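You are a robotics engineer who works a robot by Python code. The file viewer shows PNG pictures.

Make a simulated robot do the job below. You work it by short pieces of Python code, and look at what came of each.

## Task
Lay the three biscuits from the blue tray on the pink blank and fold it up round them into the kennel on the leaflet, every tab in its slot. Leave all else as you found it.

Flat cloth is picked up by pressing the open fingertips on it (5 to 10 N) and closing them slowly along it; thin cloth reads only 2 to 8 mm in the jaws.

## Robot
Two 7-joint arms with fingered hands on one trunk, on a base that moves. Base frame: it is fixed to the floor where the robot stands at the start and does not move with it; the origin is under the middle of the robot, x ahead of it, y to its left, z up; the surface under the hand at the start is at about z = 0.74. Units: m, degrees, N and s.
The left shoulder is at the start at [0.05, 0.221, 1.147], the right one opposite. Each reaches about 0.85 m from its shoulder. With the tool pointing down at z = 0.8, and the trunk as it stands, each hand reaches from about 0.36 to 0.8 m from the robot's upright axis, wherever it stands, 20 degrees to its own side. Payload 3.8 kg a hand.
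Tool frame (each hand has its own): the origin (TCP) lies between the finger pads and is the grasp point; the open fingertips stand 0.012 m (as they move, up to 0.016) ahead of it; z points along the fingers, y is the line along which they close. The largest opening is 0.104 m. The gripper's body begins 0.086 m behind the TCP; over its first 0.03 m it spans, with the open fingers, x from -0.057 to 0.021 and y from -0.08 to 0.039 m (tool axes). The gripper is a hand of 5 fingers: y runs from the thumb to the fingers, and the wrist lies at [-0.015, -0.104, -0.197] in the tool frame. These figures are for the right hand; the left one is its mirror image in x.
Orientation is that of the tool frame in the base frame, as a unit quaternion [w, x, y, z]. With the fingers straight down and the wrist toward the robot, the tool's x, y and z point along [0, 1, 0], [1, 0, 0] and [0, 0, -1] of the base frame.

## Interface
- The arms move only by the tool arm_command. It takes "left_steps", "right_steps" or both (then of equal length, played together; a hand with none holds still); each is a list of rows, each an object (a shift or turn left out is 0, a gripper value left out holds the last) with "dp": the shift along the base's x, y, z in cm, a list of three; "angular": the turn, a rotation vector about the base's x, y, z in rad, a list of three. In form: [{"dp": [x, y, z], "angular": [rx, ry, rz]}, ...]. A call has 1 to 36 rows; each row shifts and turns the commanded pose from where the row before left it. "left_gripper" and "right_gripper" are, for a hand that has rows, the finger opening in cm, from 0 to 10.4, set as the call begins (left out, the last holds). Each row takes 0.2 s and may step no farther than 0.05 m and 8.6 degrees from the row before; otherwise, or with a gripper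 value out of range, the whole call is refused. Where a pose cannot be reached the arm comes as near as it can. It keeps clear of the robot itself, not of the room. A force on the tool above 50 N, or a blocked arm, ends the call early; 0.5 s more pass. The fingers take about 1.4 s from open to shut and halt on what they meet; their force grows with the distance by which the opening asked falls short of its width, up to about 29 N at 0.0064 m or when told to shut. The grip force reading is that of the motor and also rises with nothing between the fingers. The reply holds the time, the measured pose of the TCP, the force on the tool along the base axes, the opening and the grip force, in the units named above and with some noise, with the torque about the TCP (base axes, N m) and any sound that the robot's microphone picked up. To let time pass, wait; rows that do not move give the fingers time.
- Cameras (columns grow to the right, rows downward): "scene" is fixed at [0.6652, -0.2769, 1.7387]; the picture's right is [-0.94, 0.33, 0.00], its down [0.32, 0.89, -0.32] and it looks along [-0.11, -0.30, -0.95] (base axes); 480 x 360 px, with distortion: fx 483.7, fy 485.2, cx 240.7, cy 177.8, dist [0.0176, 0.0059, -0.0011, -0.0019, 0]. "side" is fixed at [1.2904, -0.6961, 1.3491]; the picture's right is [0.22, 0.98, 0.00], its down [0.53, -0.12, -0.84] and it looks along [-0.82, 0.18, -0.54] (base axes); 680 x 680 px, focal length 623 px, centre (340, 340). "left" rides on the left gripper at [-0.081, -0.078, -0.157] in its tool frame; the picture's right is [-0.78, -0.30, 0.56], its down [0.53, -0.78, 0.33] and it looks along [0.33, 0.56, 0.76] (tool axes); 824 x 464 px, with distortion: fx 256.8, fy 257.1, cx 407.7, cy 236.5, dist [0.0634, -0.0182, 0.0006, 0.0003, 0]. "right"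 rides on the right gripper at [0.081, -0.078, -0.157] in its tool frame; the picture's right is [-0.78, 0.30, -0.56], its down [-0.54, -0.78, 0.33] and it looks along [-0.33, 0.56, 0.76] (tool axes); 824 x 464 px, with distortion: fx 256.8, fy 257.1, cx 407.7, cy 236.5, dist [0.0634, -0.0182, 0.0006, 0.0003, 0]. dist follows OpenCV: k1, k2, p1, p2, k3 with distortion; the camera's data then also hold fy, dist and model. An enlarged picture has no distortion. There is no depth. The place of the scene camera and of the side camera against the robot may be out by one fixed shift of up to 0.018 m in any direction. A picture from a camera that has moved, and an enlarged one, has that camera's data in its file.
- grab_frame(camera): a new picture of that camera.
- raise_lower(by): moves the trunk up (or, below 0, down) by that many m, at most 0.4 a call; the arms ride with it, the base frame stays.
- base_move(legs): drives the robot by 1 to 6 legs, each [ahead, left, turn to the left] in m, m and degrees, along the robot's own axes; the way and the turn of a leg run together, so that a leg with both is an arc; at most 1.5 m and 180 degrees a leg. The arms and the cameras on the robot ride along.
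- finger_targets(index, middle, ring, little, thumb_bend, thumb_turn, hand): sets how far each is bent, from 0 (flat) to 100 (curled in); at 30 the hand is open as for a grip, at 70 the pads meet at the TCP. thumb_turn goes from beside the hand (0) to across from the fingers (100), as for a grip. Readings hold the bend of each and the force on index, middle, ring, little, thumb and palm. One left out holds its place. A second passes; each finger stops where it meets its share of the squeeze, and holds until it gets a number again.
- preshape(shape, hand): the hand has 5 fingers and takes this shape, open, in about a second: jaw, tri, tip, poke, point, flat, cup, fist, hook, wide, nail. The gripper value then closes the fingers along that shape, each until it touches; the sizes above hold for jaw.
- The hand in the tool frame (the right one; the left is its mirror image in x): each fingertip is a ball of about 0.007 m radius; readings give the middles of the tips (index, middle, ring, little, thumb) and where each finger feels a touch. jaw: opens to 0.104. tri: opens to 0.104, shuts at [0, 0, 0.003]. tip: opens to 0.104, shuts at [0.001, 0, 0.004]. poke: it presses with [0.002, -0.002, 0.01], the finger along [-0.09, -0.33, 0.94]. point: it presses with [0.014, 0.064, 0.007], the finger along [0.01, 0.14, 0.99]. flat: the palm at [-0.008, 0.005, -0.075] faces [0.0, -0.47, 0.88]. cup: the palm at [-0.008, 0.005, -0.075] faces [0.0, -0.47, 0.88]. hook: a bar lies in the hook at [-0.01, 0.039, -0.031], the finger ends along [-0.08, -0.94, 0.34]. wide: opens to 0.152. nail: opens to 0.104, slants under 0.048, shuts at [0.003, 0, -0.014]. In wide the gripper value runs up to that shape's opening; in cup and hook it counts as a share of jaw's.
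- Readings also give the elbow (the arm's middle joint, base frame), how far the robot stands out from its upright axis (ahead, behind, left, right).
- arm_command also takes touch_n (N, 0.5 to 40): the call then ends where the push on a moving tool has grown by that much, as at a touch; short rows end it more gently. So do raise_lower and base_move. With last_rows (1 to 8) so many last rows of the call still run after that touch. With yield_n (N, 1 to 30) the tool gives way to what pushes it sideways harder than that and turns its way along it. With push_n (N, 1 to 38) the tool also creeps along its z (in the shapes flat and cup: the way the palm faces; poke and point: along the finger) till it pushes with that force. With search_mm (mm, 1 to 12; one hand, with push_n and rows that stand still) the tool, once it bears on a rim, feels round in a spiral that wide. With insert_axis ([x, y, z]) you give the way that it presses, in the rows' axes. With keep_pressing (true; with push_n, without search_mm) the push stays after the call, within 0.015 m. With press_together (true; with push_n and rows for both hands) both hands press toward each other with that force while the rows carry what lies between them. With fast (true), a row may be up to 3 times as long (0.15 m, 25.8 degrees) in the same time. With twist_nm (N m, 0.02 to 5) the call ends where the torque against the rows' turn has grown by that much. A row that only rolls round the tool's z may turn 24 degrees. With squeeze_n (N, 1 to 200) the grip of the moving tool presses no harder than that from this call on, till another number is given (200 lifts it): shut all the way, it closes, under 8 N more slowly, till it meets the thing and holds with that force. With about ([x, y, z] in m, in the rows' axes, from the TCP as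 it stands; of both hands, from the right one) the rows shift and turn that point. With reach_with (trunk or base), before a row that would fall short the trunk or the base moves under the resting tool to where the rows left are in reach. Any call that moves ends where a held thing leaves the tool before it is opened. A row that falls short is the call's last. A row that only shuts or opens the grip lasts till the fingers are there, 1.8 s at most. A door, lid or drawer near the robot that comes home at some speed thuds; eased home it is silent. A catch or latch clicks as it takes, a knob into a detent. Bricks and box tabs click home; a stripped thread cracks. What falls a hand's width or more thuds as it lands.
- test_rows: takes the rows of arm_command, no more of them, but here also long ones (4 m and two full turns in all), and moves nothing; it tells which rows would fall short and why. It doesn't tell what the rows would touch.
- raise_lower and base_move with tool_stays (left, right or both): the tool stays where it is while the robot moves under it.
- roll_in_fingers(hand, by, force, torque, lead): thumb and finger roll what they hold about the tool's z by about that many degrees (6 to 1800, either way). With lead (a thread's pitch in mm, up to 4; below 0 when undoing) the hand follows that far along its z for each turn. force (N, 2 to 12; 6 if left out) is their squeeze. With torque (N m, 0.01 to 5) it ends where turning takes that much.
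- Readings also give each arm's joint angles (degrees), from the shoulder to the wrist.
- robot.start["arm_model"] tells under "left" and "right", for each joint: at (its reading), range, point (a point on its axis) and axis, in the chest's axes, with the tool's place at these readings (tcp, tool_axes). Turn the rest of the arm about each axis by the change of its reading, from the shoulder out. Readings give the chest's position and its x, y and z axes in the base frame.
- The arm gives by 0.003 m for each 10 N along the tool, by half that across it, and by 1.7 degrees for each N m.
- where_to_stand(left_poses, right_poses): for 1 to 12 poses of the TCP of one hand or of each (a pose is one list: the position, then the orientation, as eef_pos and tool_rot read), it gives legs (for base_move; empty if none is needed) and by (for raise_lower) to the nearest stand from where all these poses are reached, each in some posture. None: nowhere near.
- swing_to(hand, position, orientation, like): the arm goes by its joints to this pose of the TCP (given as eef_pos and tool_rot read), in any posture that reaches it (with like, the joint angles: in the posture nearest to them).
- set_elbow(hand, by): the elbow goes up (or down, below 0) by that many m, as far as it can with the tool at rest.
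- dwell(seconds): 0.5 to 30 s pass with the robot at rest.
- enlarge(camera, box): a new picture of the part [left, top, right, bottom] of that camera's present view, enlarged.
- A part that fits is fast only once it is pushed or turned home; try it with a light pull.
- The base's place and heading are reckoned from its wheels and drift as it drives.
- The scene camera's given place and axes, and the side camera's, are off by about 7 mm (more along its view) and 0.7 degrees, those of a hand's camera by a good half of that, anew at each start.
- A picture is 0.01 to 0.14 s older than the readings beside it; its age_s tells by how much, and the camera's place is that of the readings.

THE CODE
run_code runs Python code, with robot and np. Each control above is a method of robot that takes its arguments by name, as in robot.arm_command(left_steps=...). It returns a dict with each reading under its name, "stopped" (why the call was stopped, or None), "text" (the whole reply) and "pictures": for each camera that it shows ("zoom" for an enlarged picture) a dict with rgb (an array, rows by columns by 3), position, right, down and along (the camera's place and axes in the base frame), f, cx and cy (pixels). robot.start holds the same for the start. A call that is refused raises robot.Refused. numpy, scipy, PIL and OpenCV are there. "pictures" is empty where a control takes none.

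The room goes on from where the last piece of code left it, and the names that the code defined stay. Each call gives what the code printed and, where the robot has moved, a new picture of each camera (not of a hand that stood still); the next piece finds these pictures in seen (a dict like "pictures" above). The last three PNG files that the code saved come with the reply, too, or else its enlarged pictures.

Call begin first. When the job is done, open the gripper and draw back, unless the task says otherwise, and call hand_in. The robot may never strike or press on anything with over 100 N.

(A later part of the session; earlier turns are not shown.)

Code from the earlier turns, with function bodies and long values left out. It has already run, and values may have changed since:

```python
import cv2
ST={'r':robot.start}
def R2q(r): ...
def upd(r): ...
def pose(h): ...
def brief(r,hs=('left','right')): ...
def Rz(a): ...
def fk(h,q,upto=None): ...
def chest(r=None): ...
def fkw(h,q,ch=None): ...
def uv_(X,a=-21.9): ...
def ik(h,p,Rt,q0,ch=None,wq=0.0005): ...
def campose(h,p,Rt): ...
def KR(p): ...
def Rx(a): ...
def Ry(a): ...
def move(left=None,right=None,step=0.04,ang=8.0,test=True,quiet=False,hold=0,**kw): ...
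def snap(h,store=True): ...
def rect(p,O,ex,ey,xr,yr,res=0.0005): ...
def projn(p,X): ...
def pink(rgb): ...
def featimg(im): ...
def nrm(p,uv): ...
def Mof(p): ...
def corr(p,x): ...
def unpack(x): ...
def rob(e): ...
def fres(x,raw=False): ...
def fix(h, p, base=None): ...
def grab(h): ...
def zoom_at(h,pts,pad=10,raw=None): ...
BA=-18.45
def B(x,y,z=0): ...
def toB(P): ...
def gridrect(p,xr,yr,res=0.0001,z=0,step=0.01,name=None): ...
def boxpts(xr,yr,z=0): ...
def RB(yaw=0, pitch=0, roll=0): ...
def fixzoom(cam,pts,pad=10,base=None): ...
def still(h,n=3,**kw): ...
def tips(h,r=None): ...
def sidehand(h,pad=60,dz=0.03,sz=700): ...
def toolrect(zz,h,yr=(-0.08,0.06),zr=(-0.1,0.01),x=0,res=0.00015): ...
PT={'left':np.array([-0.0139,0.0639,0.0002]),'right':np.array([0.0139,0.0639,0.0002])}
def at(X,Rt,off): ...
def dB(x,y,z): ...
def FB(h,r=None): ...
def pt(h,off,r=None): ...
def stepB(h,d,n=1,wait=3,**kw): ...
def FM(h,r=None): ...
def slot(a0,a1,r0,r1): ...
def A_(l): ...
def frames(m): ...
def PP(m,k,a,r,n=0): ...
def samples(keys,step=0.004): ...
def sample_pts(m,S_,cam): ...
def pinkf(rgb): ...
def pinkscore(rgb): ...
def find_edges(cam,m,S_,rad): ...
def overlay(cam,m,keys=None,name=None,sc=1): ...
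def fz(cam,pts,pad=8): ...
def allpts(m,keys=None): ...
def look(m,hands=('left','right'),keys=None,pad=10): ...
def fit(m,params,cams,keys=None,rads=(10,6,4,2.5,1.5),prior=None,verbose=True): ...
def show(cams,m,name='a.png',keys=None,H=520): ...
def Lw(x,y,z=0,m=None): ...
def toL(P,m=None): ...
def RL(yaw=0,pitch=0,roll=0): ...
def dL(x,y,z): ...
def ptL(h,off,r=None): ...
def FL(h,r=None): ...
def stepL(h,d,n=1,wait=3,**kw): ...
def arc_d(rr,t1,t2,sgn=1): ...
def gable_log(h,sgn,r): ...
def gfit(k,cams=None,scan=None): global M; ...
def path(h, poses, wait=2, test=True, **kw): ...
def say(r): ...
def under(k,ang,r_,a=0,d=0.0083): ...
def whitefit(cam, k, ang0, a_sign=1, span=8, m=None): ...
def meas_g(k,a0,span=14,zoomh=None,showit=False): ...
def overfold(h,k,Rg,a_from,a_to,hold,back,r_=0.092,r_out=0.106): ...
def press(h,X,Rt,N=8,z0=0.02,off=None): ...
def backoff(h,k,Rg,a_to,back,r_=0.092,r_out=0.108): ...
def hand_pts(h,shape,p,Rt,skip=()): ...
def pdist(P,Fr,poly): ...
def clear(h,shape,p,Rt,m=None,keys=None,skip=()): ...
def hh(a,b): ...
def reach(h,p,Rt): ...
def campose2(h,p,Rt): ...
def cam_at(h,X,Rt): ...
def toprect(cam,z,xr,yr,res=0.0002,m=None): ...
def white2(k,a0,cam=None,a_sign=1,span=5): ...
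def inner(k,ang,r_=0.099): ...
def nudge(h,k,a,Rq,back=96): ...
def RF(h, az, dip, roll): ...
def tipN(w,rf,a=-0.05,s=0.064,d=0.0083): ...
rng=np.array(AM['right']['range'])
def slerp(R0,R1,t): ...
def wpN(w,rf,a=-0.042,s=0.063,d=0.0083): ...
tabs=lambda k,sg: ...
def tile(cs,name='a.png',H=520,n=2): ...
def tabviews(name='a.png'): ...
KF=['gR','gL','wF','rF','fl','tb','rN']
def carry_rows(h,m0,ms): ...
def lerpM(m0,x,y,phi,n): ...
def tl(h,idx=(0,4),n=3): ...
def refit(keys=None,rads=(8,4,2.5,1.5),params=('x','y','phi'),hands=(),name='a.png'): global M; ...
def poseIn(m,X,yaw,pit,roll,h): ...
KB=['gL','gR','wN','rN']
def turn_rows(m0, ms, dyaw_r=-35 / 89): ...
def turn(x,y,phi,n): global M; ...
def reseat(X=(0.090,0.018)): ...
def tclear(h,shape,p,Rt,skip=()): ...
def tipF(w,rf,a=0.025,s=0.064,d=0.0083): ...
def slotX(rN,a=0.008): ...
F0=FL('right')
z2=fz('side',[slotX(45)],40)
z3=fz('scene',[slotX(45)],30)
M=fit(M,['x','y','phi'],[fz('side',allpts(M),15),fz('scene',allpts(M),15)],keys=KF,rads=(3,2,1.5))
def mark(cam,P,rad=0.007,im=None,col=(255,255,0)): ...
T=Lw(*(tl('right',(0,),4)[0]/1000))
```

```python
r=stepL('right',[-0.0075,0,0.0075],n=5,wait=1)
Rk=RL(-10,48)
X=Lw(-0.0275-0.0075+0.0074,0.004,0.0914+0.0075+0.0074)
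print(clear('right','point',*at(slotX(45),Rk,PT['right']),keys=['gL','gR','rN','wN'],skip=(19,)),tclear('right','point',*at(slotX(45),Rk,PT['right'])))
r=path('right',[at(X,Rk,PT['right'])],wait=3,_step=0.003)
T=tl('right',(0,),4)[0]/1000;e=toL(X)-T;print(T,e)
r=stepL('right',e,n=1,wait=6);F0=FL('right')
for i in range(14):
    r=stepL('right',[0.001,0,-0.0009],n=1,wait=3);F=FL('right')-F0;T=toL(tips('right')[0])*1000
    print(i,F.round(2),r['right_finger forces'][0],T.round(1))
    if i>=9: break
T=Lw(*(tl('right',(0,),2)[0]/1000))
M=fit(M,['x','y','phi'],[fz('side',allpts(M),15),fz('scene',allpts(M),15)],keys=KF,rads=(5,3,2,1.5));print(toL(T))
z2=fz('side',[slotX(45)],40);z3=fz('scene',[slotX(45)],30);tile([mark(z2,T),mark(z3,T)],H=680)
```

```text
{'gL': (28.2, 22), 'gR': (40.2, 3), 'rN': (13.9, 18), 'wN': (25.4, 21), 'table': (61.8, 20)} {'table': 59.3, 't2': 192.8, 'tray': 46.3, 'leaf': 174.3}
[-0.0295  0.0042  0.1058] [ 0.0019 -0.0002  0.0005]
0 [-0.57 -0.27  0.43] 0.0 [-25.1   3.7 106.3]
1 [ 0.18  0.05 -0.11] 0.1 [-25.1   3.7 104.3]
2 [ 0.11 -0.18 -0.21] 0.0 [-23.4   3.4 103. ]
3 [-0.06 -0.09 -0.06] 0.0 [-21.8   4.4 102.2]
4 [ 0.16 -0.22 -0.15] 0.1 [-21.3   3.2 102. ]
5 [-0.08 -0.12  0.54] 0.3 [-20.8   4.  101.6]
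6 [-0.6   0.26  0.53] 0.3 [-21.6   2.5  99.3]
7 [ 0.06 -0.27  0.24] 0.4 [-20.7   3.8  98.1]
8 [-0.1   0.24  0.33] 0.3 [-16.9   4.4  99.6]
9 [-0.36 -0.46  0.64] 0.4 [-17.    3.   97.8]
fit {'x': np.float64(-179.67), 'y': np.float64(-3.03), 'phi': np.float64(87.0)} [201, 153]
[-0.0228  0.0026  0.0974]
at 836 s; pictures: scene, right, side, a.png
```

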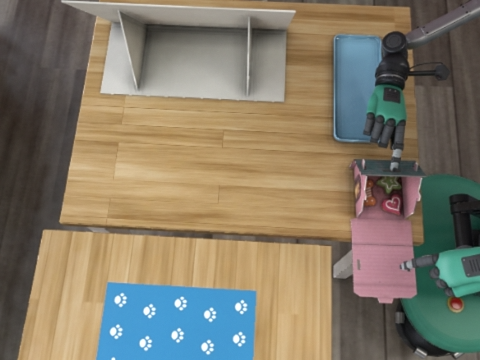

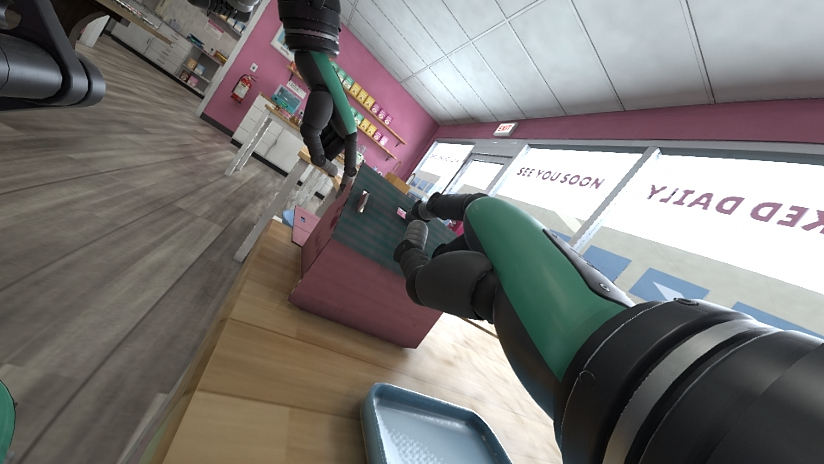

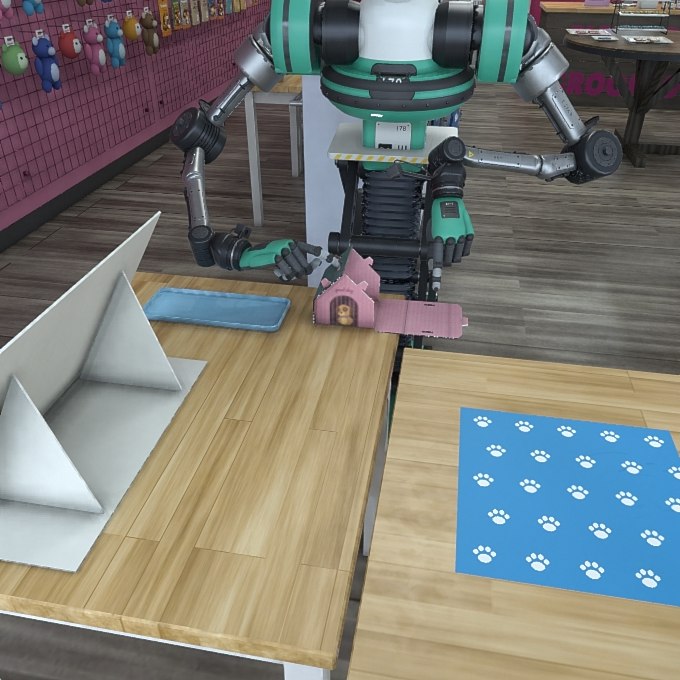

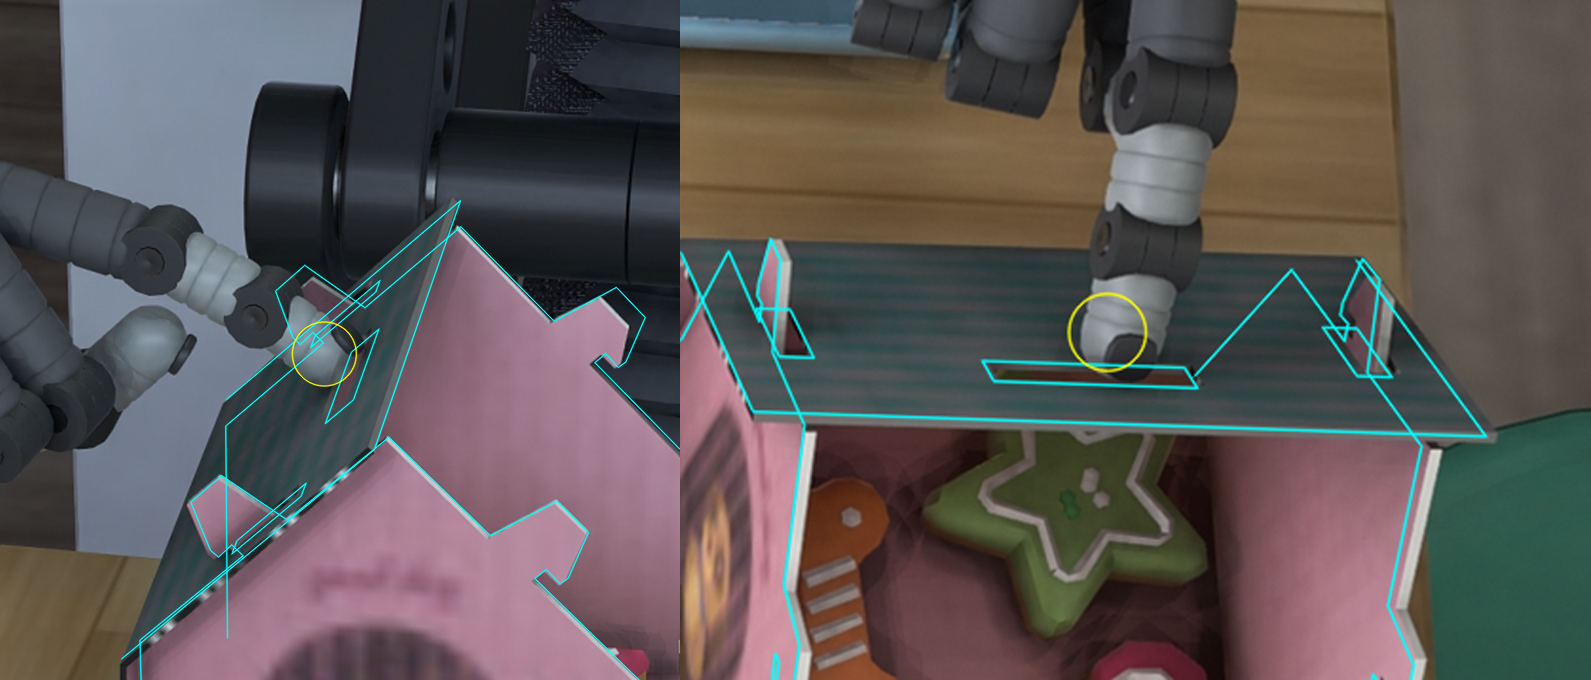

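```python
r=stepL('right',[-0.012,0,0.012],n=5,wait=0)
r=stepL('right',[-0.025,0,0.02],n=4,wait=1)
q0=ST['r']['right_joint angles']
for az in(0,-15):
 for dip in (0,10,20):
  for roll in (0,20,40,60):
    Rt=RF('right',az,dip,roll);d=Rz(-BA-M['phi']).apply(Rt.apply([0.01,0.14,0.99]));d/=np.linalg.norm(d)
    E=np.array([-0.0016,0.012,0.1088]);n=np.array([-d[2],0,d[0]]);n/=np.linalg.norm(n)
    X=Lw(*(E+n*0.0075+d*0.007));w=at(X,Rt,PT['right']);q,e1,e2=ik('right',*w,q0)
    c=clear('right','point',*w,m=dict(M,rN=45,wF=90),keys=['gL','gR','rN','rF','fl'],skip=(19,))
    Xb=PP(dict(M,rN=45),'rN',0.012,0.042,-0.008);wb=at(Xb,Rt,PT['right']);cb=clear('right','point',*wb,m=dict(M,rN=45,wF=90,rF=46),keys=['gL','gR','rN','wN','fl','tb'],skip=(19,))
    print(az,dip,roll,'dir',d.round(2),'margin',np.minimum(q-rng[:,0],rng[:,1]-q).min().round(),round(e1*1000,1),{k:v[0] for k,v in c.items()},reach('right',*w),'| back',{k:v[0] for k,v in cb.items()})
```

```text
0 0 0 dir [ 0.99 -0.14  0.01] margin 1.0 0.0 {'gL': -9.5, 'gR': 58.1, 'rN': -9.6, 'rF': 57.4, 'fl': 59.6, 'table': 46.0} 0.399 | back {'gL': 4.6, 'gR': 57.4, 'rN': 3.3, 'wN': 1.7, 'fl': 36.7, 'tb': 37.0, 'table': 18.7}
0 0 20 dir [ 0.99 -0.13 -0.04] margin 1.0 0.0 {'gL': 4.1, 'gR': 58.0, 'rN': 1.5, 'rF': 57.1, 'fl': 59.1, 'table': 63.4} 0.349 | back {'gL': 13.6, 'gR': 57.2, 'rN': 7.9, 'wN': 7.9, 'fl': 34.6, 'tb': 36.2, 'table': 36.5}
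0 0 40 dir [ 0.99 -0.11 -0.08] margin 14.0 0.0 {'gL': 16.2, 'gR': 57.7, 'rN': 4.8, 'rF': 56.7, 'fl': 58.7, 'table': 85.8} 0.317 | back {'gL': 14.9, 'gR': 56.7, 'rN': 12.0, 'wN': 26.5, 'fl': 30.9, 'tb': 33.3, 'table': 59.1}
0 0 60 dir [ 0.99 -0.08 -0.12] margin 13.0 0.0 {'gL': 31.6, 'gR': 57.2, 'rN': 4.8, 'rF': 56.5, 'fl': 58.3, 'table': 110.3} 0.315 | back {'gL': 23.6, 'gR': 55.9, 'rN': 12.5, 'wN': 29.0, 'fl': 29.4, 'tb': 26.3, 'table': 83.9}
0 10 0 dir [ 0.98 -0.14 -0.16] margin 1.0 0.0 {'gL': -6.8, 'gR': 58.2, 'rN': -7.0, 'rF': 56.0, 'fl': 57.8, 'table': 57.1} 0.37 | back {'gL': 10.5, 'gR': 57.4, 'rN': 8.4, 'wN': 8.4, 'fl': 34.3, 'tb': 34.5, 'table': 31.1}
0 10 20 dir [ 0.97 -0.13 -0.21] margin 1.0 0.0 {'gL': 5.6, 'gR': 58.0, 'rN': 4.7, 'rF': 55.5, 'fl': 57.2, 'table': 77.7} 0.322 | back {'gL': 13.4, 'gR': 57.3, 'rN': 13.2, 'wN': 14.8, 'fl': 29.7, 'tb': 33.6, 'table': 52.1}
0 10 40 dir [ 0.96 -0.11 -0.25] margin 1.0 0.0 {'gL': 20.6, 'gR': 57.7, 'rN': 4.8, 'rF': 55.1, 'fl': 56.7, 'table': 99.9} 0.295 | back {'gL': 16.0, 'gR': 56.8, 'rN': 13.7, 'wN': 31.4, 'fl': 25.1, 'tb': 28.1, 'table': 74.7}
0 10 60 dir [ 0.95 -0.08 -0.29] margin 10.0 0.0 {'gL': 32.7, 'gR': 57.2, 'rN': 4.9, 'rF': 54.8, 'fl': 56.3, 'table': 113.5} 0.298 | back {'gL': 23.7, 'gR': 56.1, 'rN': 14.1, 'wN': 32.1, 'fl': 23.1, 'tb': 19.8, 'table': 88.6}
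0 20 0 dir [ 0.93 -0.14 -0.33] margin 1.0 0.0 {'gL': -5.6, 'gR': 58.2, 'rN': 2.8, 'rF': 54.2, 'fl': 55.8, 'table': 66.1} 0.342 | back {'gL': 11.8, 'gR': 57.6, 'rN': 14.1, 'wN': 15.2, 'fl': 31.7, 'tb': 31.8, 'table': 41.6}
0 20 20 dir [ 0.92 -0.13 -0.37] margin 1.0 0.0 {'gL': 7.8, 'gR': 58.0, 'rN': 4.7, 'rF': 53.6, 'fl': 55.1, 'table': 85.7} 0.299 | back {'gL': 13.7, 'gR': 57.5, 'rN': 14.5, 'wN': 21.6, 'fl': 24.5, 'tb': 30.8, 'table': 61.6}
0 20 40 dir [ 0.9  -0.11 -0.42] margin 1.0 0.8 {'gL': 22.7, 'gR': 57.7, 'rN': 4.8, 'rF': 53.1, 'fl': 54.5, 'table': 109.7} 0.278 | back {'gL': 17.1, 'gR': 57.0, 'rN': 14.9, 'wN': 34.4, 'fl': 19.0, 'tb': 23.1, 'table': 86.1}
0 20 60 dir [ 0.89 -0.08 -0.45] margin 8.0 0.0 {'gL': 32.6, 'gR': 57.1, 'rN': 4.9, 'rF': 52.8, 'fl': 52.2, 'table': 114.7} 0.289 | back {'gL': 23.7, 'gR': 56.2, 'rN': 15.2, 'wN': 35.0, 'fl': 16.7, 'tb': 13.6, 'table': 91.3}
-15 0 0 dir [ 0.92 -0.39  0.01] margin 1.0 0.0 {'gL': -2.6, 'gR': 60.5, 'rN': -9.6, 'rF': 56.6, 'fl': 58.8, 'table': 46.0} 0.382 | back {'gL': -0.1, 'gR': 61.6, 'rN': -5.4, 'wN': -6.7, 'fl': 34.2, 'tb': 36.4, 'table': 18.7}
-15 0 20 dir [ 0.92 -0.39 -0.04] margin 1.0 0.0 {'gL': 6.2, 'gR': 60.4, 'rN': -0.7, 'rF': 56.3, 'fl': 58.3, 'table': 63.4} 0.329 | back {'gL': 8.0, 'gR': 61.4, 'rN': 5.3, 'wN': 8.7, 'fl': 26.6, 'tb': 35.6, 'table': 36.5}
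-15 0 40 dir [ 0.93 -0.37 -0.08] margin 1.0 0.0 {'gL': 15.4, 'gR': 60.1, 'rN': 4.2, 'rF': 56.0, 'fl': 57.9, 'table': 85.8} 0.292 | back {'gL': 9.7, 'gR': 60.9, 'rN': 11.2, 'wN': 27.5, 'fl': 23.7, 'tb': 32.4, 'table': 59.1}
-15 0 60 dir [ 0.94 -0.33 -0.12] margin 1.0 0.0 {'gL': 27.4, 'gR': 59.6, 'rN': 4.4, 'rF': 55.9, 'fl': 57.7, 'table': 110.3} 0.281 | back {'gL': 16.7, 'gR': 60.2, 'rN': 11.8, 'wN': 29.2, 'fl': 24.1, 'tb': 26.0, 'table': 83.9}
-15 10 0 dir [ 0.91 -0.39 -0.16] margin 1.0 0.0 {'gL': -0.3, 'gR': 60.5, 'rN': -7.3, 'rF': 55.0, 'fl': 56.3, 'table': 57.1} 0.351 | back {'gL': 2.3, 'gR': 61.6, 'rN': -2.7, 'wN': -2.7, 'fl': 30.0, 'tb': 33.8, 'table': 31.1}
-15 10 20 dir [ 0.9  -0.38 -0.21] margin 1.0 0.0 {'gL': 8.1, 'gR': 60.4, 'rN': 2.0, 'rF': 53.9, 'fl': 53.1, 'table': 77.7} 0.303 | back {'gL': 7.6, 'gR': 61.4, 'rN': 9.7, 'wN': 13.7, 'fl': 20.9, 'tb': 33.0, 'table': 52.1}
-15 10 40 dir [ 0.9  -0.36 -0.25] margin 1.0 0.0 {'gL': 16.9, 'gR': 60.0, 'rN': 4.3, 'rF': 54.1, 'fl': 53.0, 'table': 99.9} 0.273 | back {'gL': 10.7, 'gR': 60.9, 'rN': 12.9, 'wN': 31.7, 'fl': 17.3, 'tb': 27.1, 'table': 74.7}
-15 10 60 dir [ 0.9  -0.32 -0.29] margin 1.0 1.3 {'gL': 29.0, 'gR': 59.5, 'rN': 4.5, 'rF': 53.8, 'fl': 52.7, 'table': 113.5} 0.27 | back {'gL': 18.2, 'gR': 60.2, 'rN': 13.4, 'wN': 32.2, 'fl': 18.0, 'tb': 19.5, 'table': 88.6}
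-15 20 0 dir [ 0.87 -0.38 -0.33] margin 1.0 0.0 {'gL': 3.0, 'gR': 60.4, 'rN': -4.8, 'rF': 52.4, 'fl': 52.5, 'table': 66.0} 0.323 | back {'gL': 4.0, 'gR': 61.6, 'rN': 4.8, 'wN': 4.8, 'fl': 25.4, 'tb': 31.1, 'table': 41.6}
-15 20 20 dir [ 0.85 -0.37 -0.37] margin 1.0 0.0 {'gL': 9.7, 'gR': 60.2, 'rN': 4.0, 'rF': 48.2, 'fl': 46.7, 'table': 85.6} 0.283 | back {'gL': 8.1, 'gR': 61.3, 'rN': 13.7, 'wN': 19.9, 'fl': 15.0, 'tb': 30.2, 'table': 61.6}
-15 20 40 dir [ 0.84 -0.34 -0.42] margin 1.0 1.4 {'gL': 18.4, 'gR': 59.8, 'rN': 4.3, 'rF': 49.7, 'fl': 44.2, 'table': 109.6} 0.263 | back {'gL': 11.5, 'gR': 60.8, 'rN': 14.1, 'wN': 34.6, 'fl': 11.2, 'tb': 21.8, 'table': 86.1}
-15 20 60 dir [ 0.84 -0.31 -0.45] margin 1.0 3.7 {'gL': 30.6, 'gR': 59.3, 'rN': 4.5, 'rF': 48.0, 'fl': 44.5, 'table': 114.6} 0.27 | back {'gL': 20.2, 'gR': 60.0, 'rN': 14.6, 'wN': 35.2, 'fl': 11.6, 'tb': 13.1, 'table': 91.3}
at 838 s; pictures: scene, right, side
```

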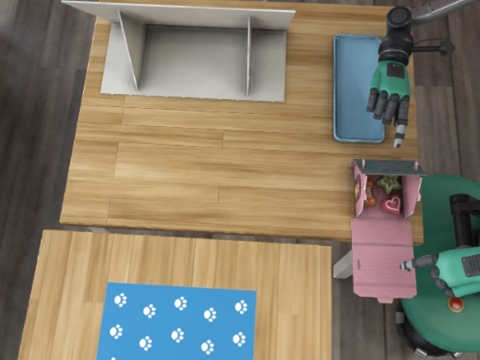

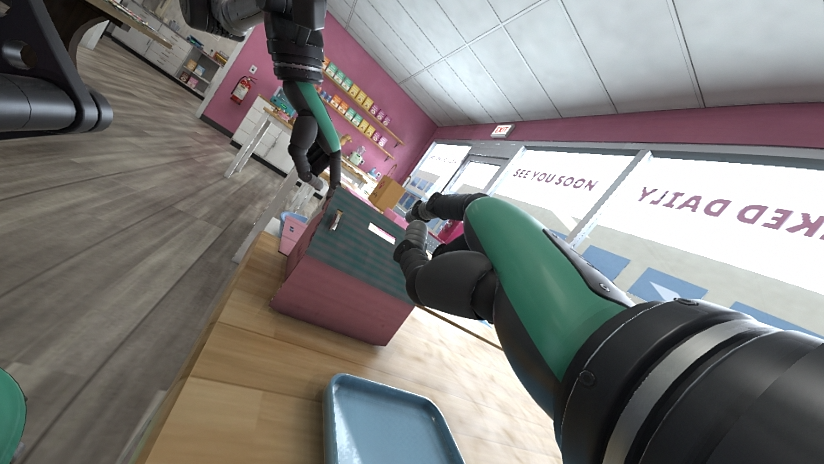

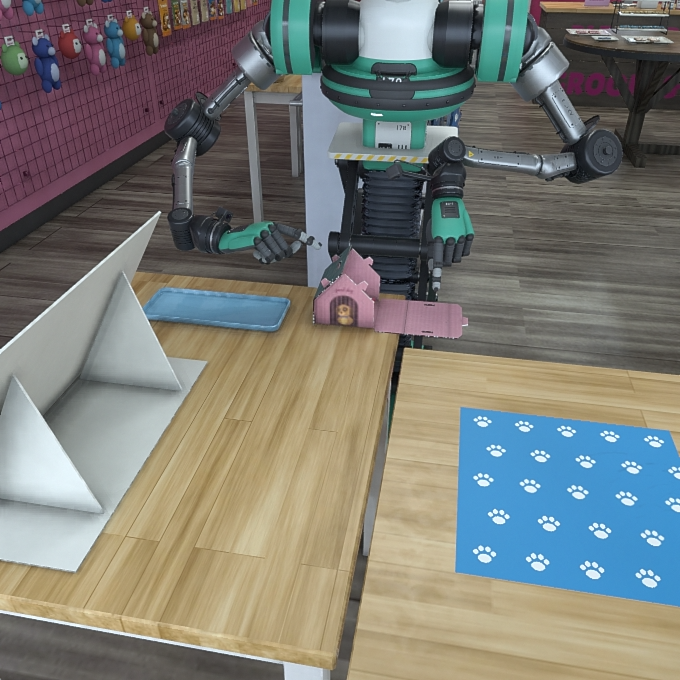

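```python
Re=RF('right',3,2,45)
p,R0=pose('right')
W=[at(Lw(-0.065,0.0,0.14),slerp(R0,Re,t),PT['right']) for t in (0.2,0.4,0.6,0.8,1.0)]+[at(Lw(-0.03,0.01,0.14),Re,PT['right']),at(Lw(0.005,0.012,0.132),Re,PT['right'])]
for w in W: print({k:v[0] for k,v in clear('right','point',*w,m=dict(M,rN=41),keys=KB).items()},tclear('right','point',*w),reach('right',*w))
r=path('right',W,wait=3,_step=0.025);brief(r,('right',))
T=Lw(*(tl('right',(0,),2)[0]/1000));M['rN']=42
M=fit(M,['x','y','phi'],[fz('side',allpts(M),15),fz('scene',allpts(M),15)],keys=['gR','wF','rF','fl','tb'],rads=(5,3,2,1.5));print(toL(T))
z2=fz('side',[Lw(0,0,0.11)],40);z3=fz('scene',[Lw(0,0,0.11)],30);tile([mark(z2,T),mark(z3,T)],H=680)
```

```text
{'gL': 66.4, 'gR': 66.5, 'wN': 78.3, 'rN': 55.9, 'table': 94.0} {'table': 91.5, 't2': 239.0, 'tray': 78.5, 'leaf': 162.3} 0.456
{'gL': 66.4, 'gR': 66.6, 'wN': 78.4, 'rN': 55.9, 'table': 88.0} {'table': 85.5, 't2': 239.0, 'tray': 72.5, 'leaf': 182.2} 0.421
{'gL': 66.5, 'gR': 66.7, 'wN': 77.6, 'rN': 55.9, 'table': 89.9} {'table': 87.4, 't2': 239.1, 'tray': 75.1, 'leaf': 209.3} 0.381
{'gL': 66.6, 'gR': 66.7, 'wN': 78.7, 'rN': 56.0, 'table': 104.2} {'table': 101.7, 't2': 239.1, 'tray': 91.2, 'leaf': 221.8} 0.344
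{'gL': 66.7, 'gR': 66.7, 'wN': 78.8, 'rN': 56.1, 'table': 119.3} {'table': 116.8, 't2': 239.1, 'tray': 111.5, 'leaf': 224.0} 0.32
{'gL': 51.9, 'gR': 68.3, 'wN': 79.0, 'rN': 30.0, 'table': 119.3} {'table': 116.8, 't2': 220.6, 'tray': 114.6, 'leaf': 239.2} 0.305
{'gL': 34.6, 'gR': 60.7, 'wN': 62.7, 'rN': 13.6, 'table': 111.3} {'table': 108.8, 't2': 197.0, 'tray': 112.0, 'leaf': 244.7} 0.305
t=844.6 stopped=None
 right: p=[0.2352, -0.4332, 0.9072] q=[-0.591, 0.7, 0.166, 0.365] F=[-0.6, 0.4, -0.8] w=0.0 ff=[0.1, 0.0, 0.0, 0.0, 0.0, 0.1] J=[20.4, 71.7, -53.3, 132.3, 71.6, -14.5, 103.8]
  >> right joints allow a turn about the tool's z of: [150.0, -360.0]
fit {'x': np.float64(-179.7), 'y': np.float64(-2.86), 'phi': np.float64(86.82)} [168, 124]
[0.0047 0.0129 0.1309]
at 846 s; pictures: scene, right, side, a.png
```

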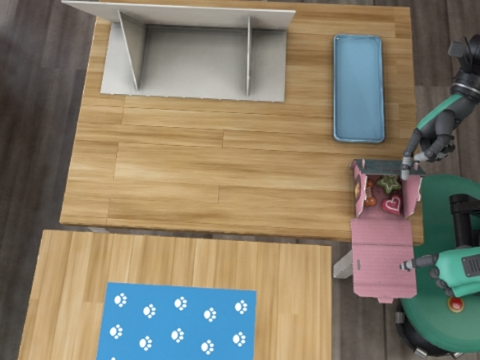

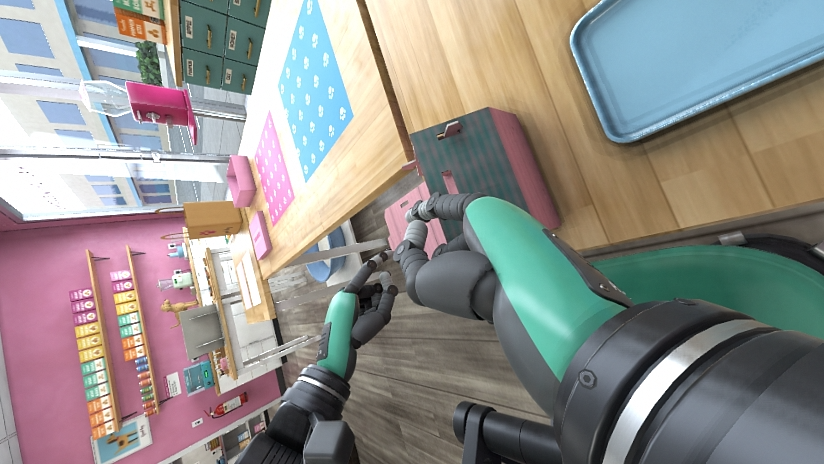

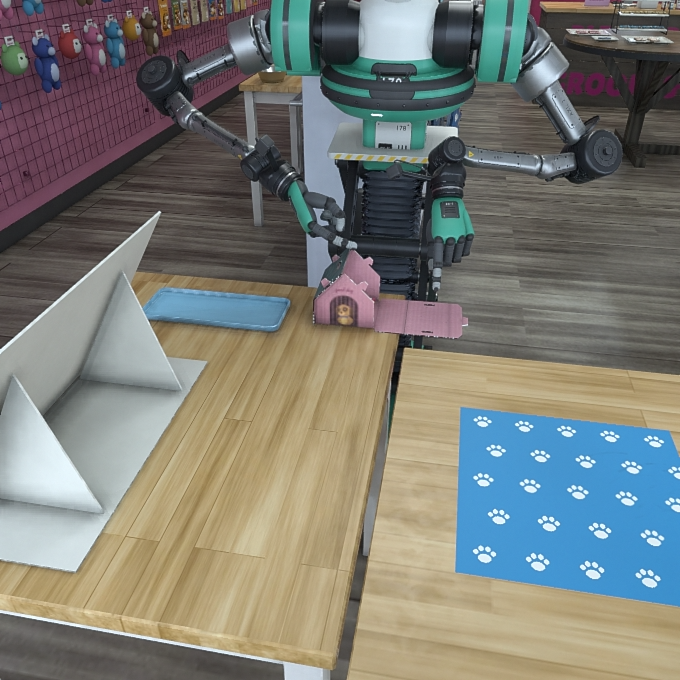

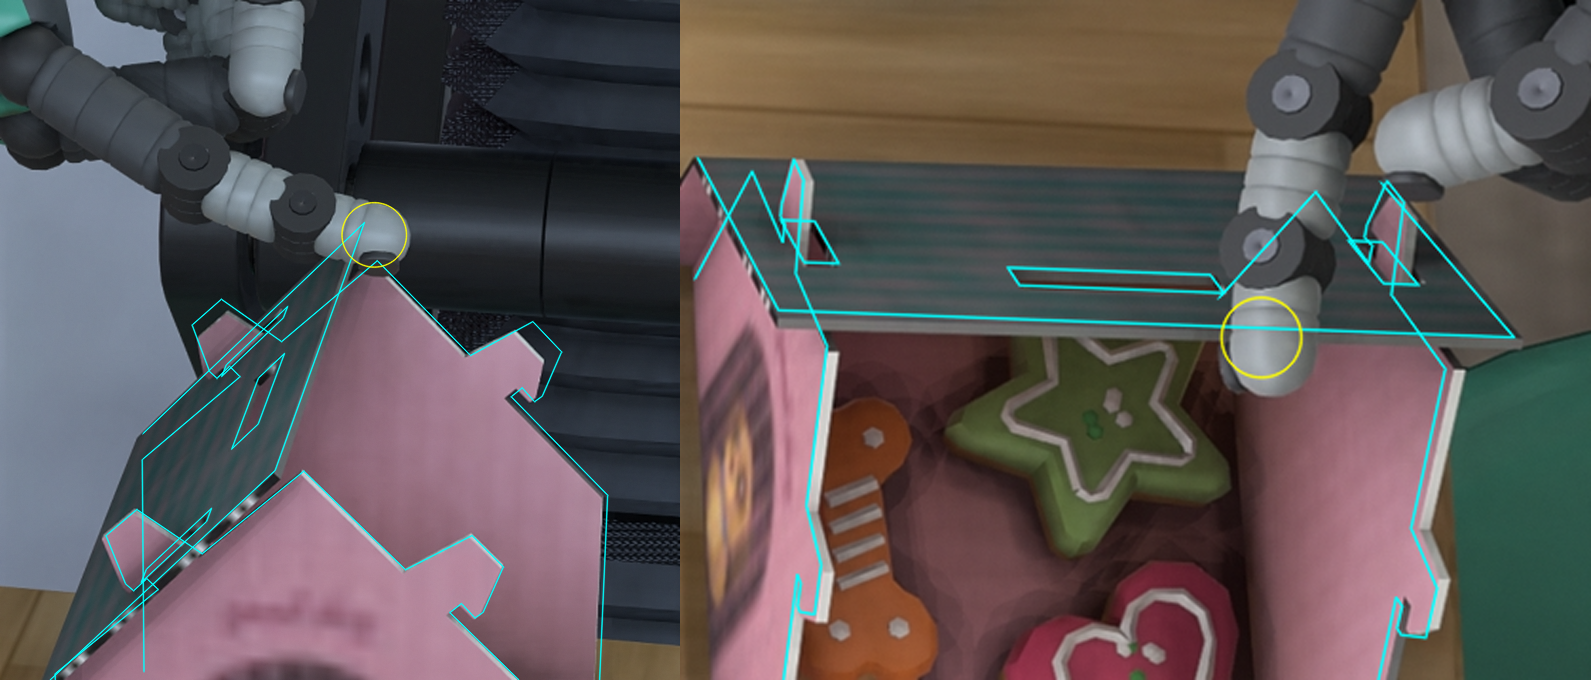

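```python
r=still('right',6);F0=FL('right')
r=stepL('right',[-0.0005,0,-0.009],n=5,wait=2)
for i in range(14):
    F=FL('right')-F0
    dx=0.0005 if (0.35<F[2]<1.8) else 0
    r=stepL('right',[dx,0,-0.001],n=1,wait=3);F=FL('right')-F0
    print(i,F.round(2),r['right_finger forces'][0],(toL(tips('right')[0])*1000).round(1))
    if F[2]>4.5: break
T=Lw(*(tl('right',(0,),2)[0]/1000));M['rN']=45
M=fit(M,['x','y','phi'],[fz('side',allpts(M),15),fz('scene',allpts(M),15)],keys=['gR','wF','rF','fl','tb'],rads=(5,3,2,1.5));print(toL(T))
z2=fz('side',[Lw(0,0,0.11)],40);z3=fz('scene',[Lw(0,0,0.11)],30);tile([mark(z2,T),mark(z3,T)],H=680)
```

```text
0 [0.27 0.14 0.11] 0.1 [  3.3  11.3 121.4]
1 [ 0.16 -0.02 -0.03] 0.0 [  3.9  12.7 120.3]
2 [-0.13 -0.01  0.01] 0.1 [  3.6  12.6 119.9]
3 [-0.06  0.08  0.31] 0.0 [  2.9  12.9 119.2]
4 [0.16 0.13 0.02] 0.1 [  2.8  12.7 118.6]
5 [-0.05 -0.26 -0.11] 0.0 [  3.3  12.2 118.4]
6 [0.54 0.03 0.59] 0.7 [  1.9  10.9 117.4]
7 [0.48 0.12 1.08] 0.8 [  3.8  11.9 116. ]
8 [0.42 0.05 0.2 ] 0.7 [  5.2  11.3 115.2]
9 [ 0.34 -0.16  0.98] 0.9 [  4.   11.7 114.5]
10 [-0.32  0.18  1.6 ] 1.7 [  4.1  11.4 112.8]
11 [-0.43  0.79  3.76] 3.2 [  5.1  11.1 112.3]
12 [-0.67  0.88  3.54] 3.8 [  4.6  10.7 111.9]
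13 [-0.63  1.26  5.3 ] 4.5 [  3.6  10.2 111.3]
fit {'x': np.float64(-179.38), 'y': np.float64(-2.83), 'phi': np.float64(87.0)} [166, 127]
[0.0034 0.0108 0.1118]
at 863 s; pictures: scene, right, side, a.png
```

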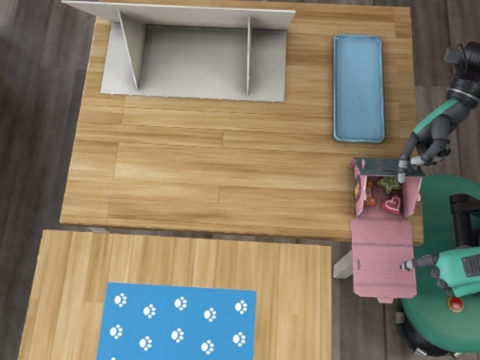

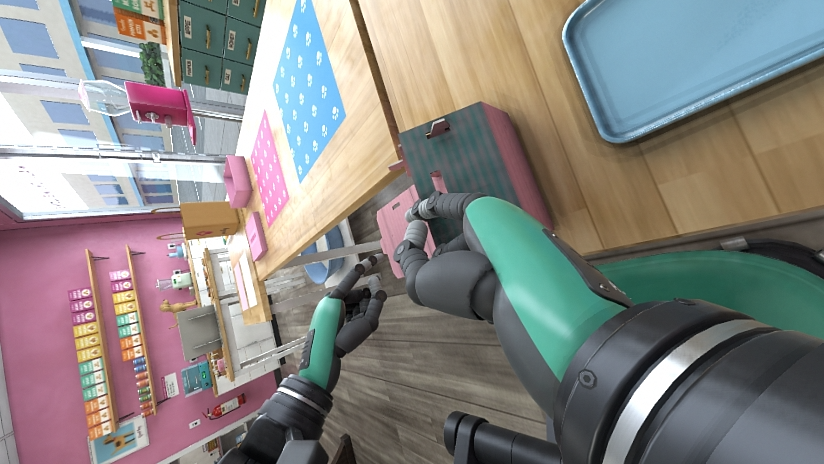

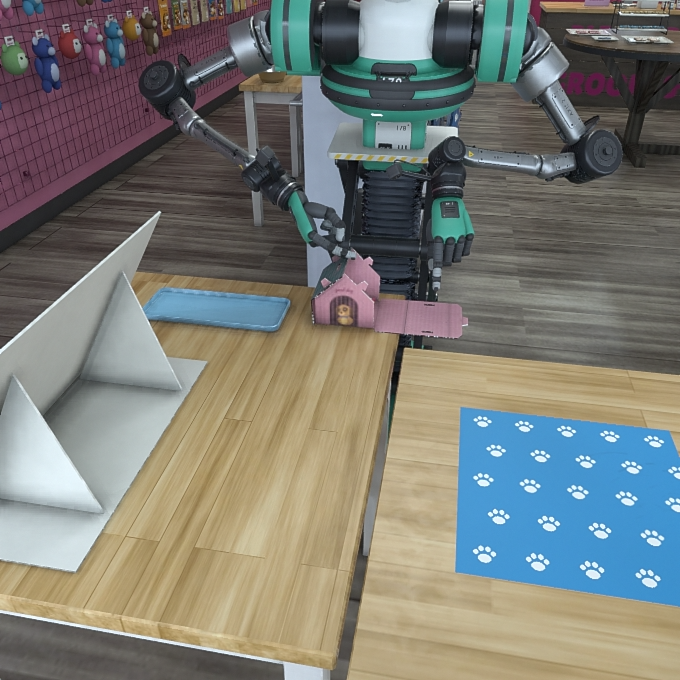

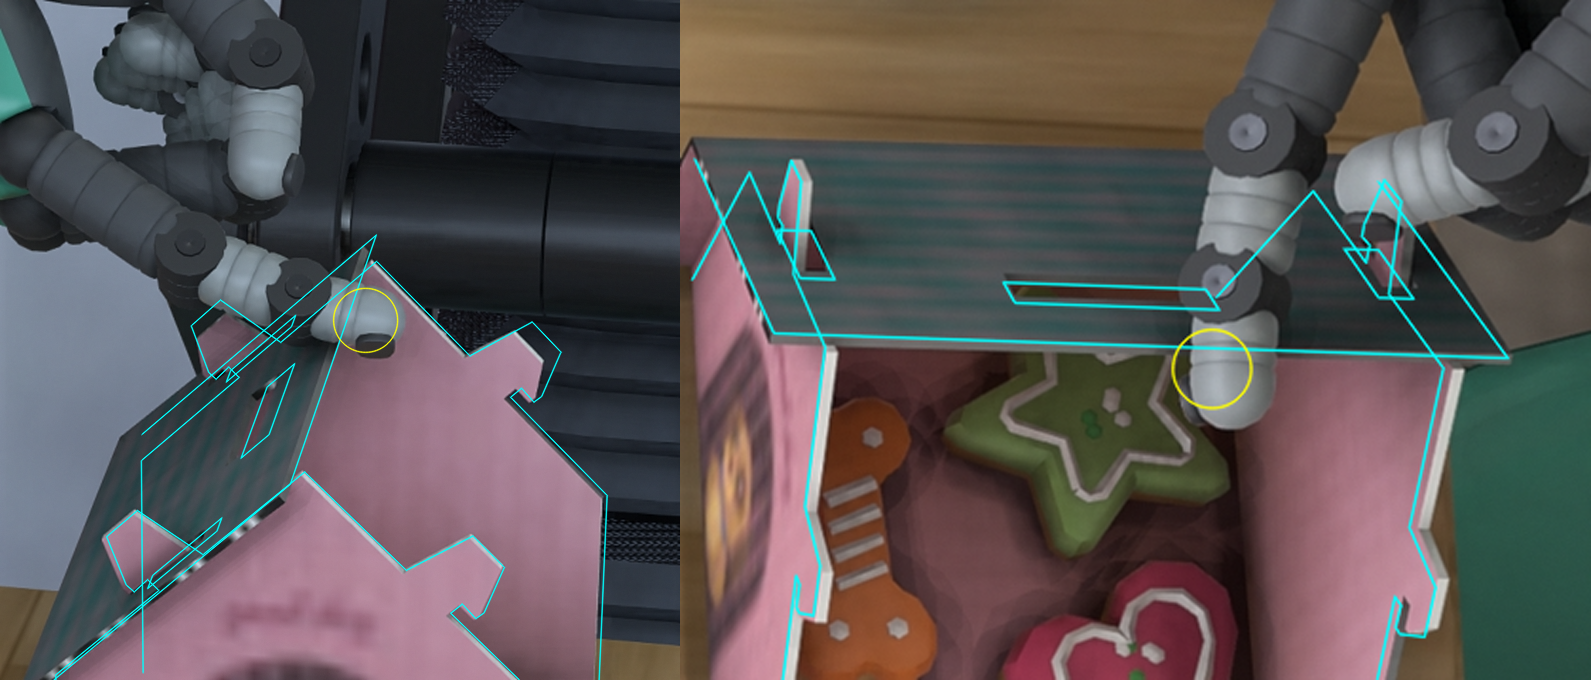

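```python
M['wN']=86.5;M['rN']=48.5
Rf0=RF('left',185,-15,0)
p,R0=pose('left')
W=[at(Lw(0.22,0.03,0.07),slerp(R0,Rf0,0.3),PT['left']),at(Lw(0.26,0.03,0.05),slerp(R0,Rf0,0.7),PT['left']),at(Lw(0.265,0.025,0.02),Rf0,PT['left']),at(Lw(0.26,0.02,-0.024),Rf0,PT['left']),at(Lw(0.176,0.018,-0.022),Rf0,PT['left'])]
for w in W: print({k:v[0] for k,v in clear('left','point',*w,keys=['rF','fl','tb']).items()},tclear('left','point',*w),reach('left',*w))
r=path('left',W[:4],wait=2,_step=0.02);print(r['stands out'],r['left_elbow'])
r=path('left',W[4:],wait=4,_step=0.01,touch_n=3);brief(r);F0L=FL('left');print(tl('left',(0,),1),FL('right')-F0,r['right_finger forces'])
```

```text
{'rF': 69.1, 'fl': 63.2, 'tb': 64.7, 'table': 65.2} {'table': 130.2, 't2': 138.7, 'tray': 335.7, 'leaf': 480.0} 0.273
{'rF': 78.5, 'fl': 60.1, 'tb': 56.1, 'table': -0.3} {'table': 158.8, 't2': 128.3, 'tray': 372.8, 'leaf': 515.5} 0.426
{'rF': 69.7, 'fl': 46.3, 'tb': 38.3, 'table': -98.5} {'table': 157.0, 't2': 115.0, 'tray': 375.9, 'leaf': 517.8} 0.551
{'rF': 65.2, 'fl': 42.3, 'tb': 33.6, 'table': -142.5} {'table': 150.6, 't2': 108.7, 'tray': 371.3, 'leaf': 511.7} 0.591
{'rF': 12.2, 'fl': 14.1, 'tb': 23.2, 'table': -140.5} {'table': 66.6, 't2': 111.1, 'tray': 287.4, 'leaf': 436.6} 0.571
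[0.414, 0.357, 0.443, 0.56] [0.1107, 0.0536, 0.928]
t=873.1 stopped=None
 left: p=[0.2837, -0.2752, 0.7069] q=[-0.474, -0.487, -0.366, 0.636] F=[-0.2, -0.2, -0.8] w=0.0962 ff=[0.1, 0.1, 0.1, 0.0, 0.0, 0.0] J=[1.9, 31.2, -42.6, 58.1, 4.8, 68.3, 116.2]
 right: p=[0.235, -0.4341, 0.8875] q=[-0.589, 0.7, 0.168, 0.368] F=[1.1, -0.8, 2.1] w=0.0959 ff=[2.5, 0.0, 0.1, 0.0, 0.0, 0.1] J=[20.0, 69.8, -55.7, 129.0, 74.1, -12.7, 98.3]
  >> left joints allow a turn about the tool's z of: [30.0, -60.0]
[[177.5  16.5 -22. ]] [-0.4422 -0.3235  2.54  ] [2.5, 0.0, 0.1, 0.0, 0.0, 0.1]
at 874 s; pictures: scene, left, side
```

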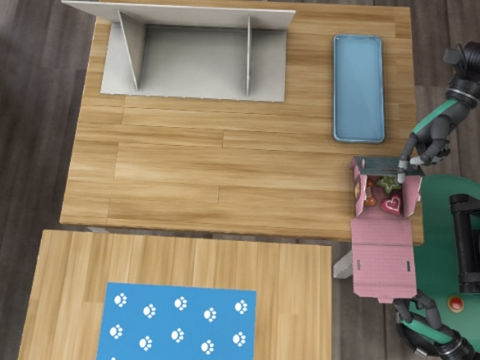

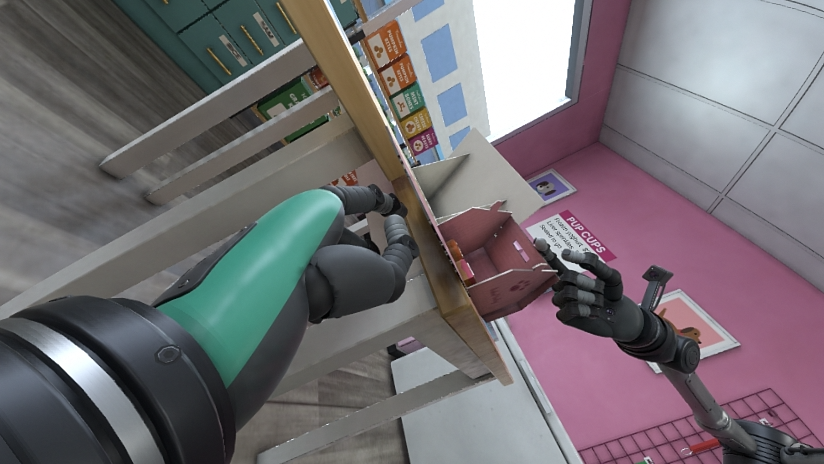

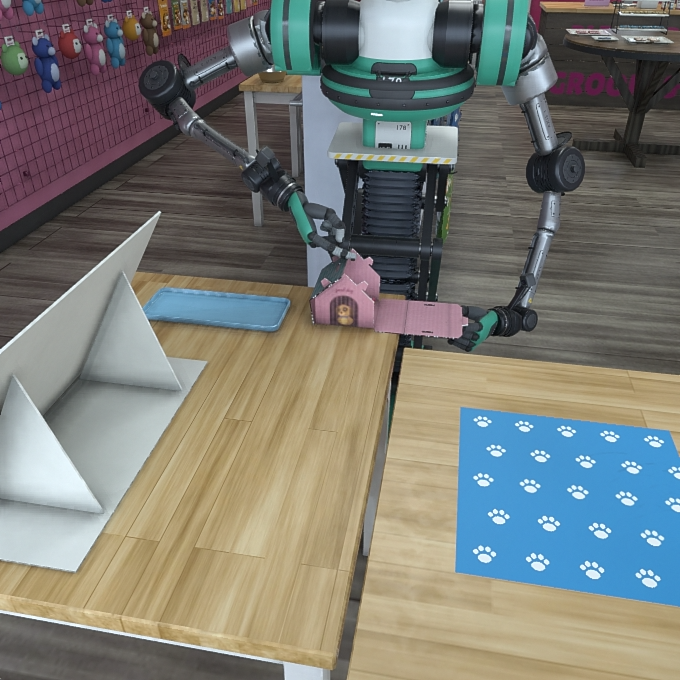

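```python
def RFl(w,rf): return RF('left',185,-15+20*w/90+15*rf/45,0)
def wpF(w,rf,a=0.016,s=0.064,d=0.0083): return at(tipF(w,rf,a,s,d)[0],RFl(w,rf),PT['left'])
for w,rf in((0,0),(45,0),(90,0),(90,20),(90,45)):
    print({k:v[0] for k,v in clear('left','point',*wpF(w,rf),m=dict(M,wF=w,rF=rf),keys=['gL','rF','wF','fl','tb'],skip=(19,)).items()},tclear('left','point',*wpF(w,rf)),hh(('left','point',*wpF(w,rf)),('right','point',*pose('right'))))
for w0,w1 in((0,25),(27.5,50)):
    r=path('left',[wpF(w,0) for w in np.arange(w0,w1+1,2.5)],wait=5,_step=0.008,touch_n=4)
    print(w1,FL('left')-F0L,r['left_finger forces'],toL(tips('left')[0])*1000,FL('right')-F0,r['right_finger forces'][0],toL(tips('right')[0])*1000)
M['wF']=46;M['rF']=8
z2=fz('side',[Lw(0.03,0,0.06)],75);z3=fz('scene',[Lw(0.02,0,0.06)],55);tile([overlay(z2,M),overlay(z3,M)],H=680)
```

```text
{'gL': 130.9, 'rF': 3.2, 'wF': 71.8, 'fl': 1.7, 'tb': 13.2, 'table': -128.1} {'table': 64.5, 't2': 109.2, 'tray': 284.6, 'leaf': 433.4} (193.5, 19, 19)
{'gL': 105.1, 'rF': 11.7, 'wF': 67.7, 'fl': 12.3, 'tb': 27.4, 'table': -8.5} {'table': 70.8, 't2': 133.6, 'tray': 263.2, 'leaf': 408.5} (130.2, 19, 19)
{'gL': 42.8, 'rF': 15.6, 'wF': 40.3, 'fl': 19.4, 'tb': 37.2, 'table': 55.1} {'table': 53.5, 't2': 165.4, 'tray': 202.0, 'leaf': 342.1} (45.0, 19, 19)
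{'gL': 24.6, 'rF': 15.5, 'wF': 28.6, 'fl': 21.5, 'tb': 40.5, 'table': 60.4} {'table': 57.9, 't2': 170.6, 'tray': 182.4, 'leaf': 325.1} (22.7, 19, 19)
{'gL': 4.1, 'rF': 10.3, 'wF': 14.4, 'fl': 23.5, 'tb': 43.9, 'table': 57.3} {'table': 54.8, 't2': 173.1, 'tray': 154.8, 'leaf': 306.7} (-1.0, 19, 19)
25 [ 0.4973  0.2383 -0.75  ] [0.3, 0.0, 0.1, 0.0, 0.0, 0.0] [167.6185  16.6528  40.3479] [-0.2524  0.0411  2.58  ] 2.5 [  4.6826  12.9973 111.1787]
50 [ 0.1748  0.348  -0.09  ] [0.3, 0.0, 0.1, 0.1, 0.0, 0.0] [137.347   16.8711  85.2561] [-0.0802  0.2592  2.22  ] 1.9 [  4.9766  11.3032 108.7174]
at 881 s; pictures: scene, left, side, a.png
```

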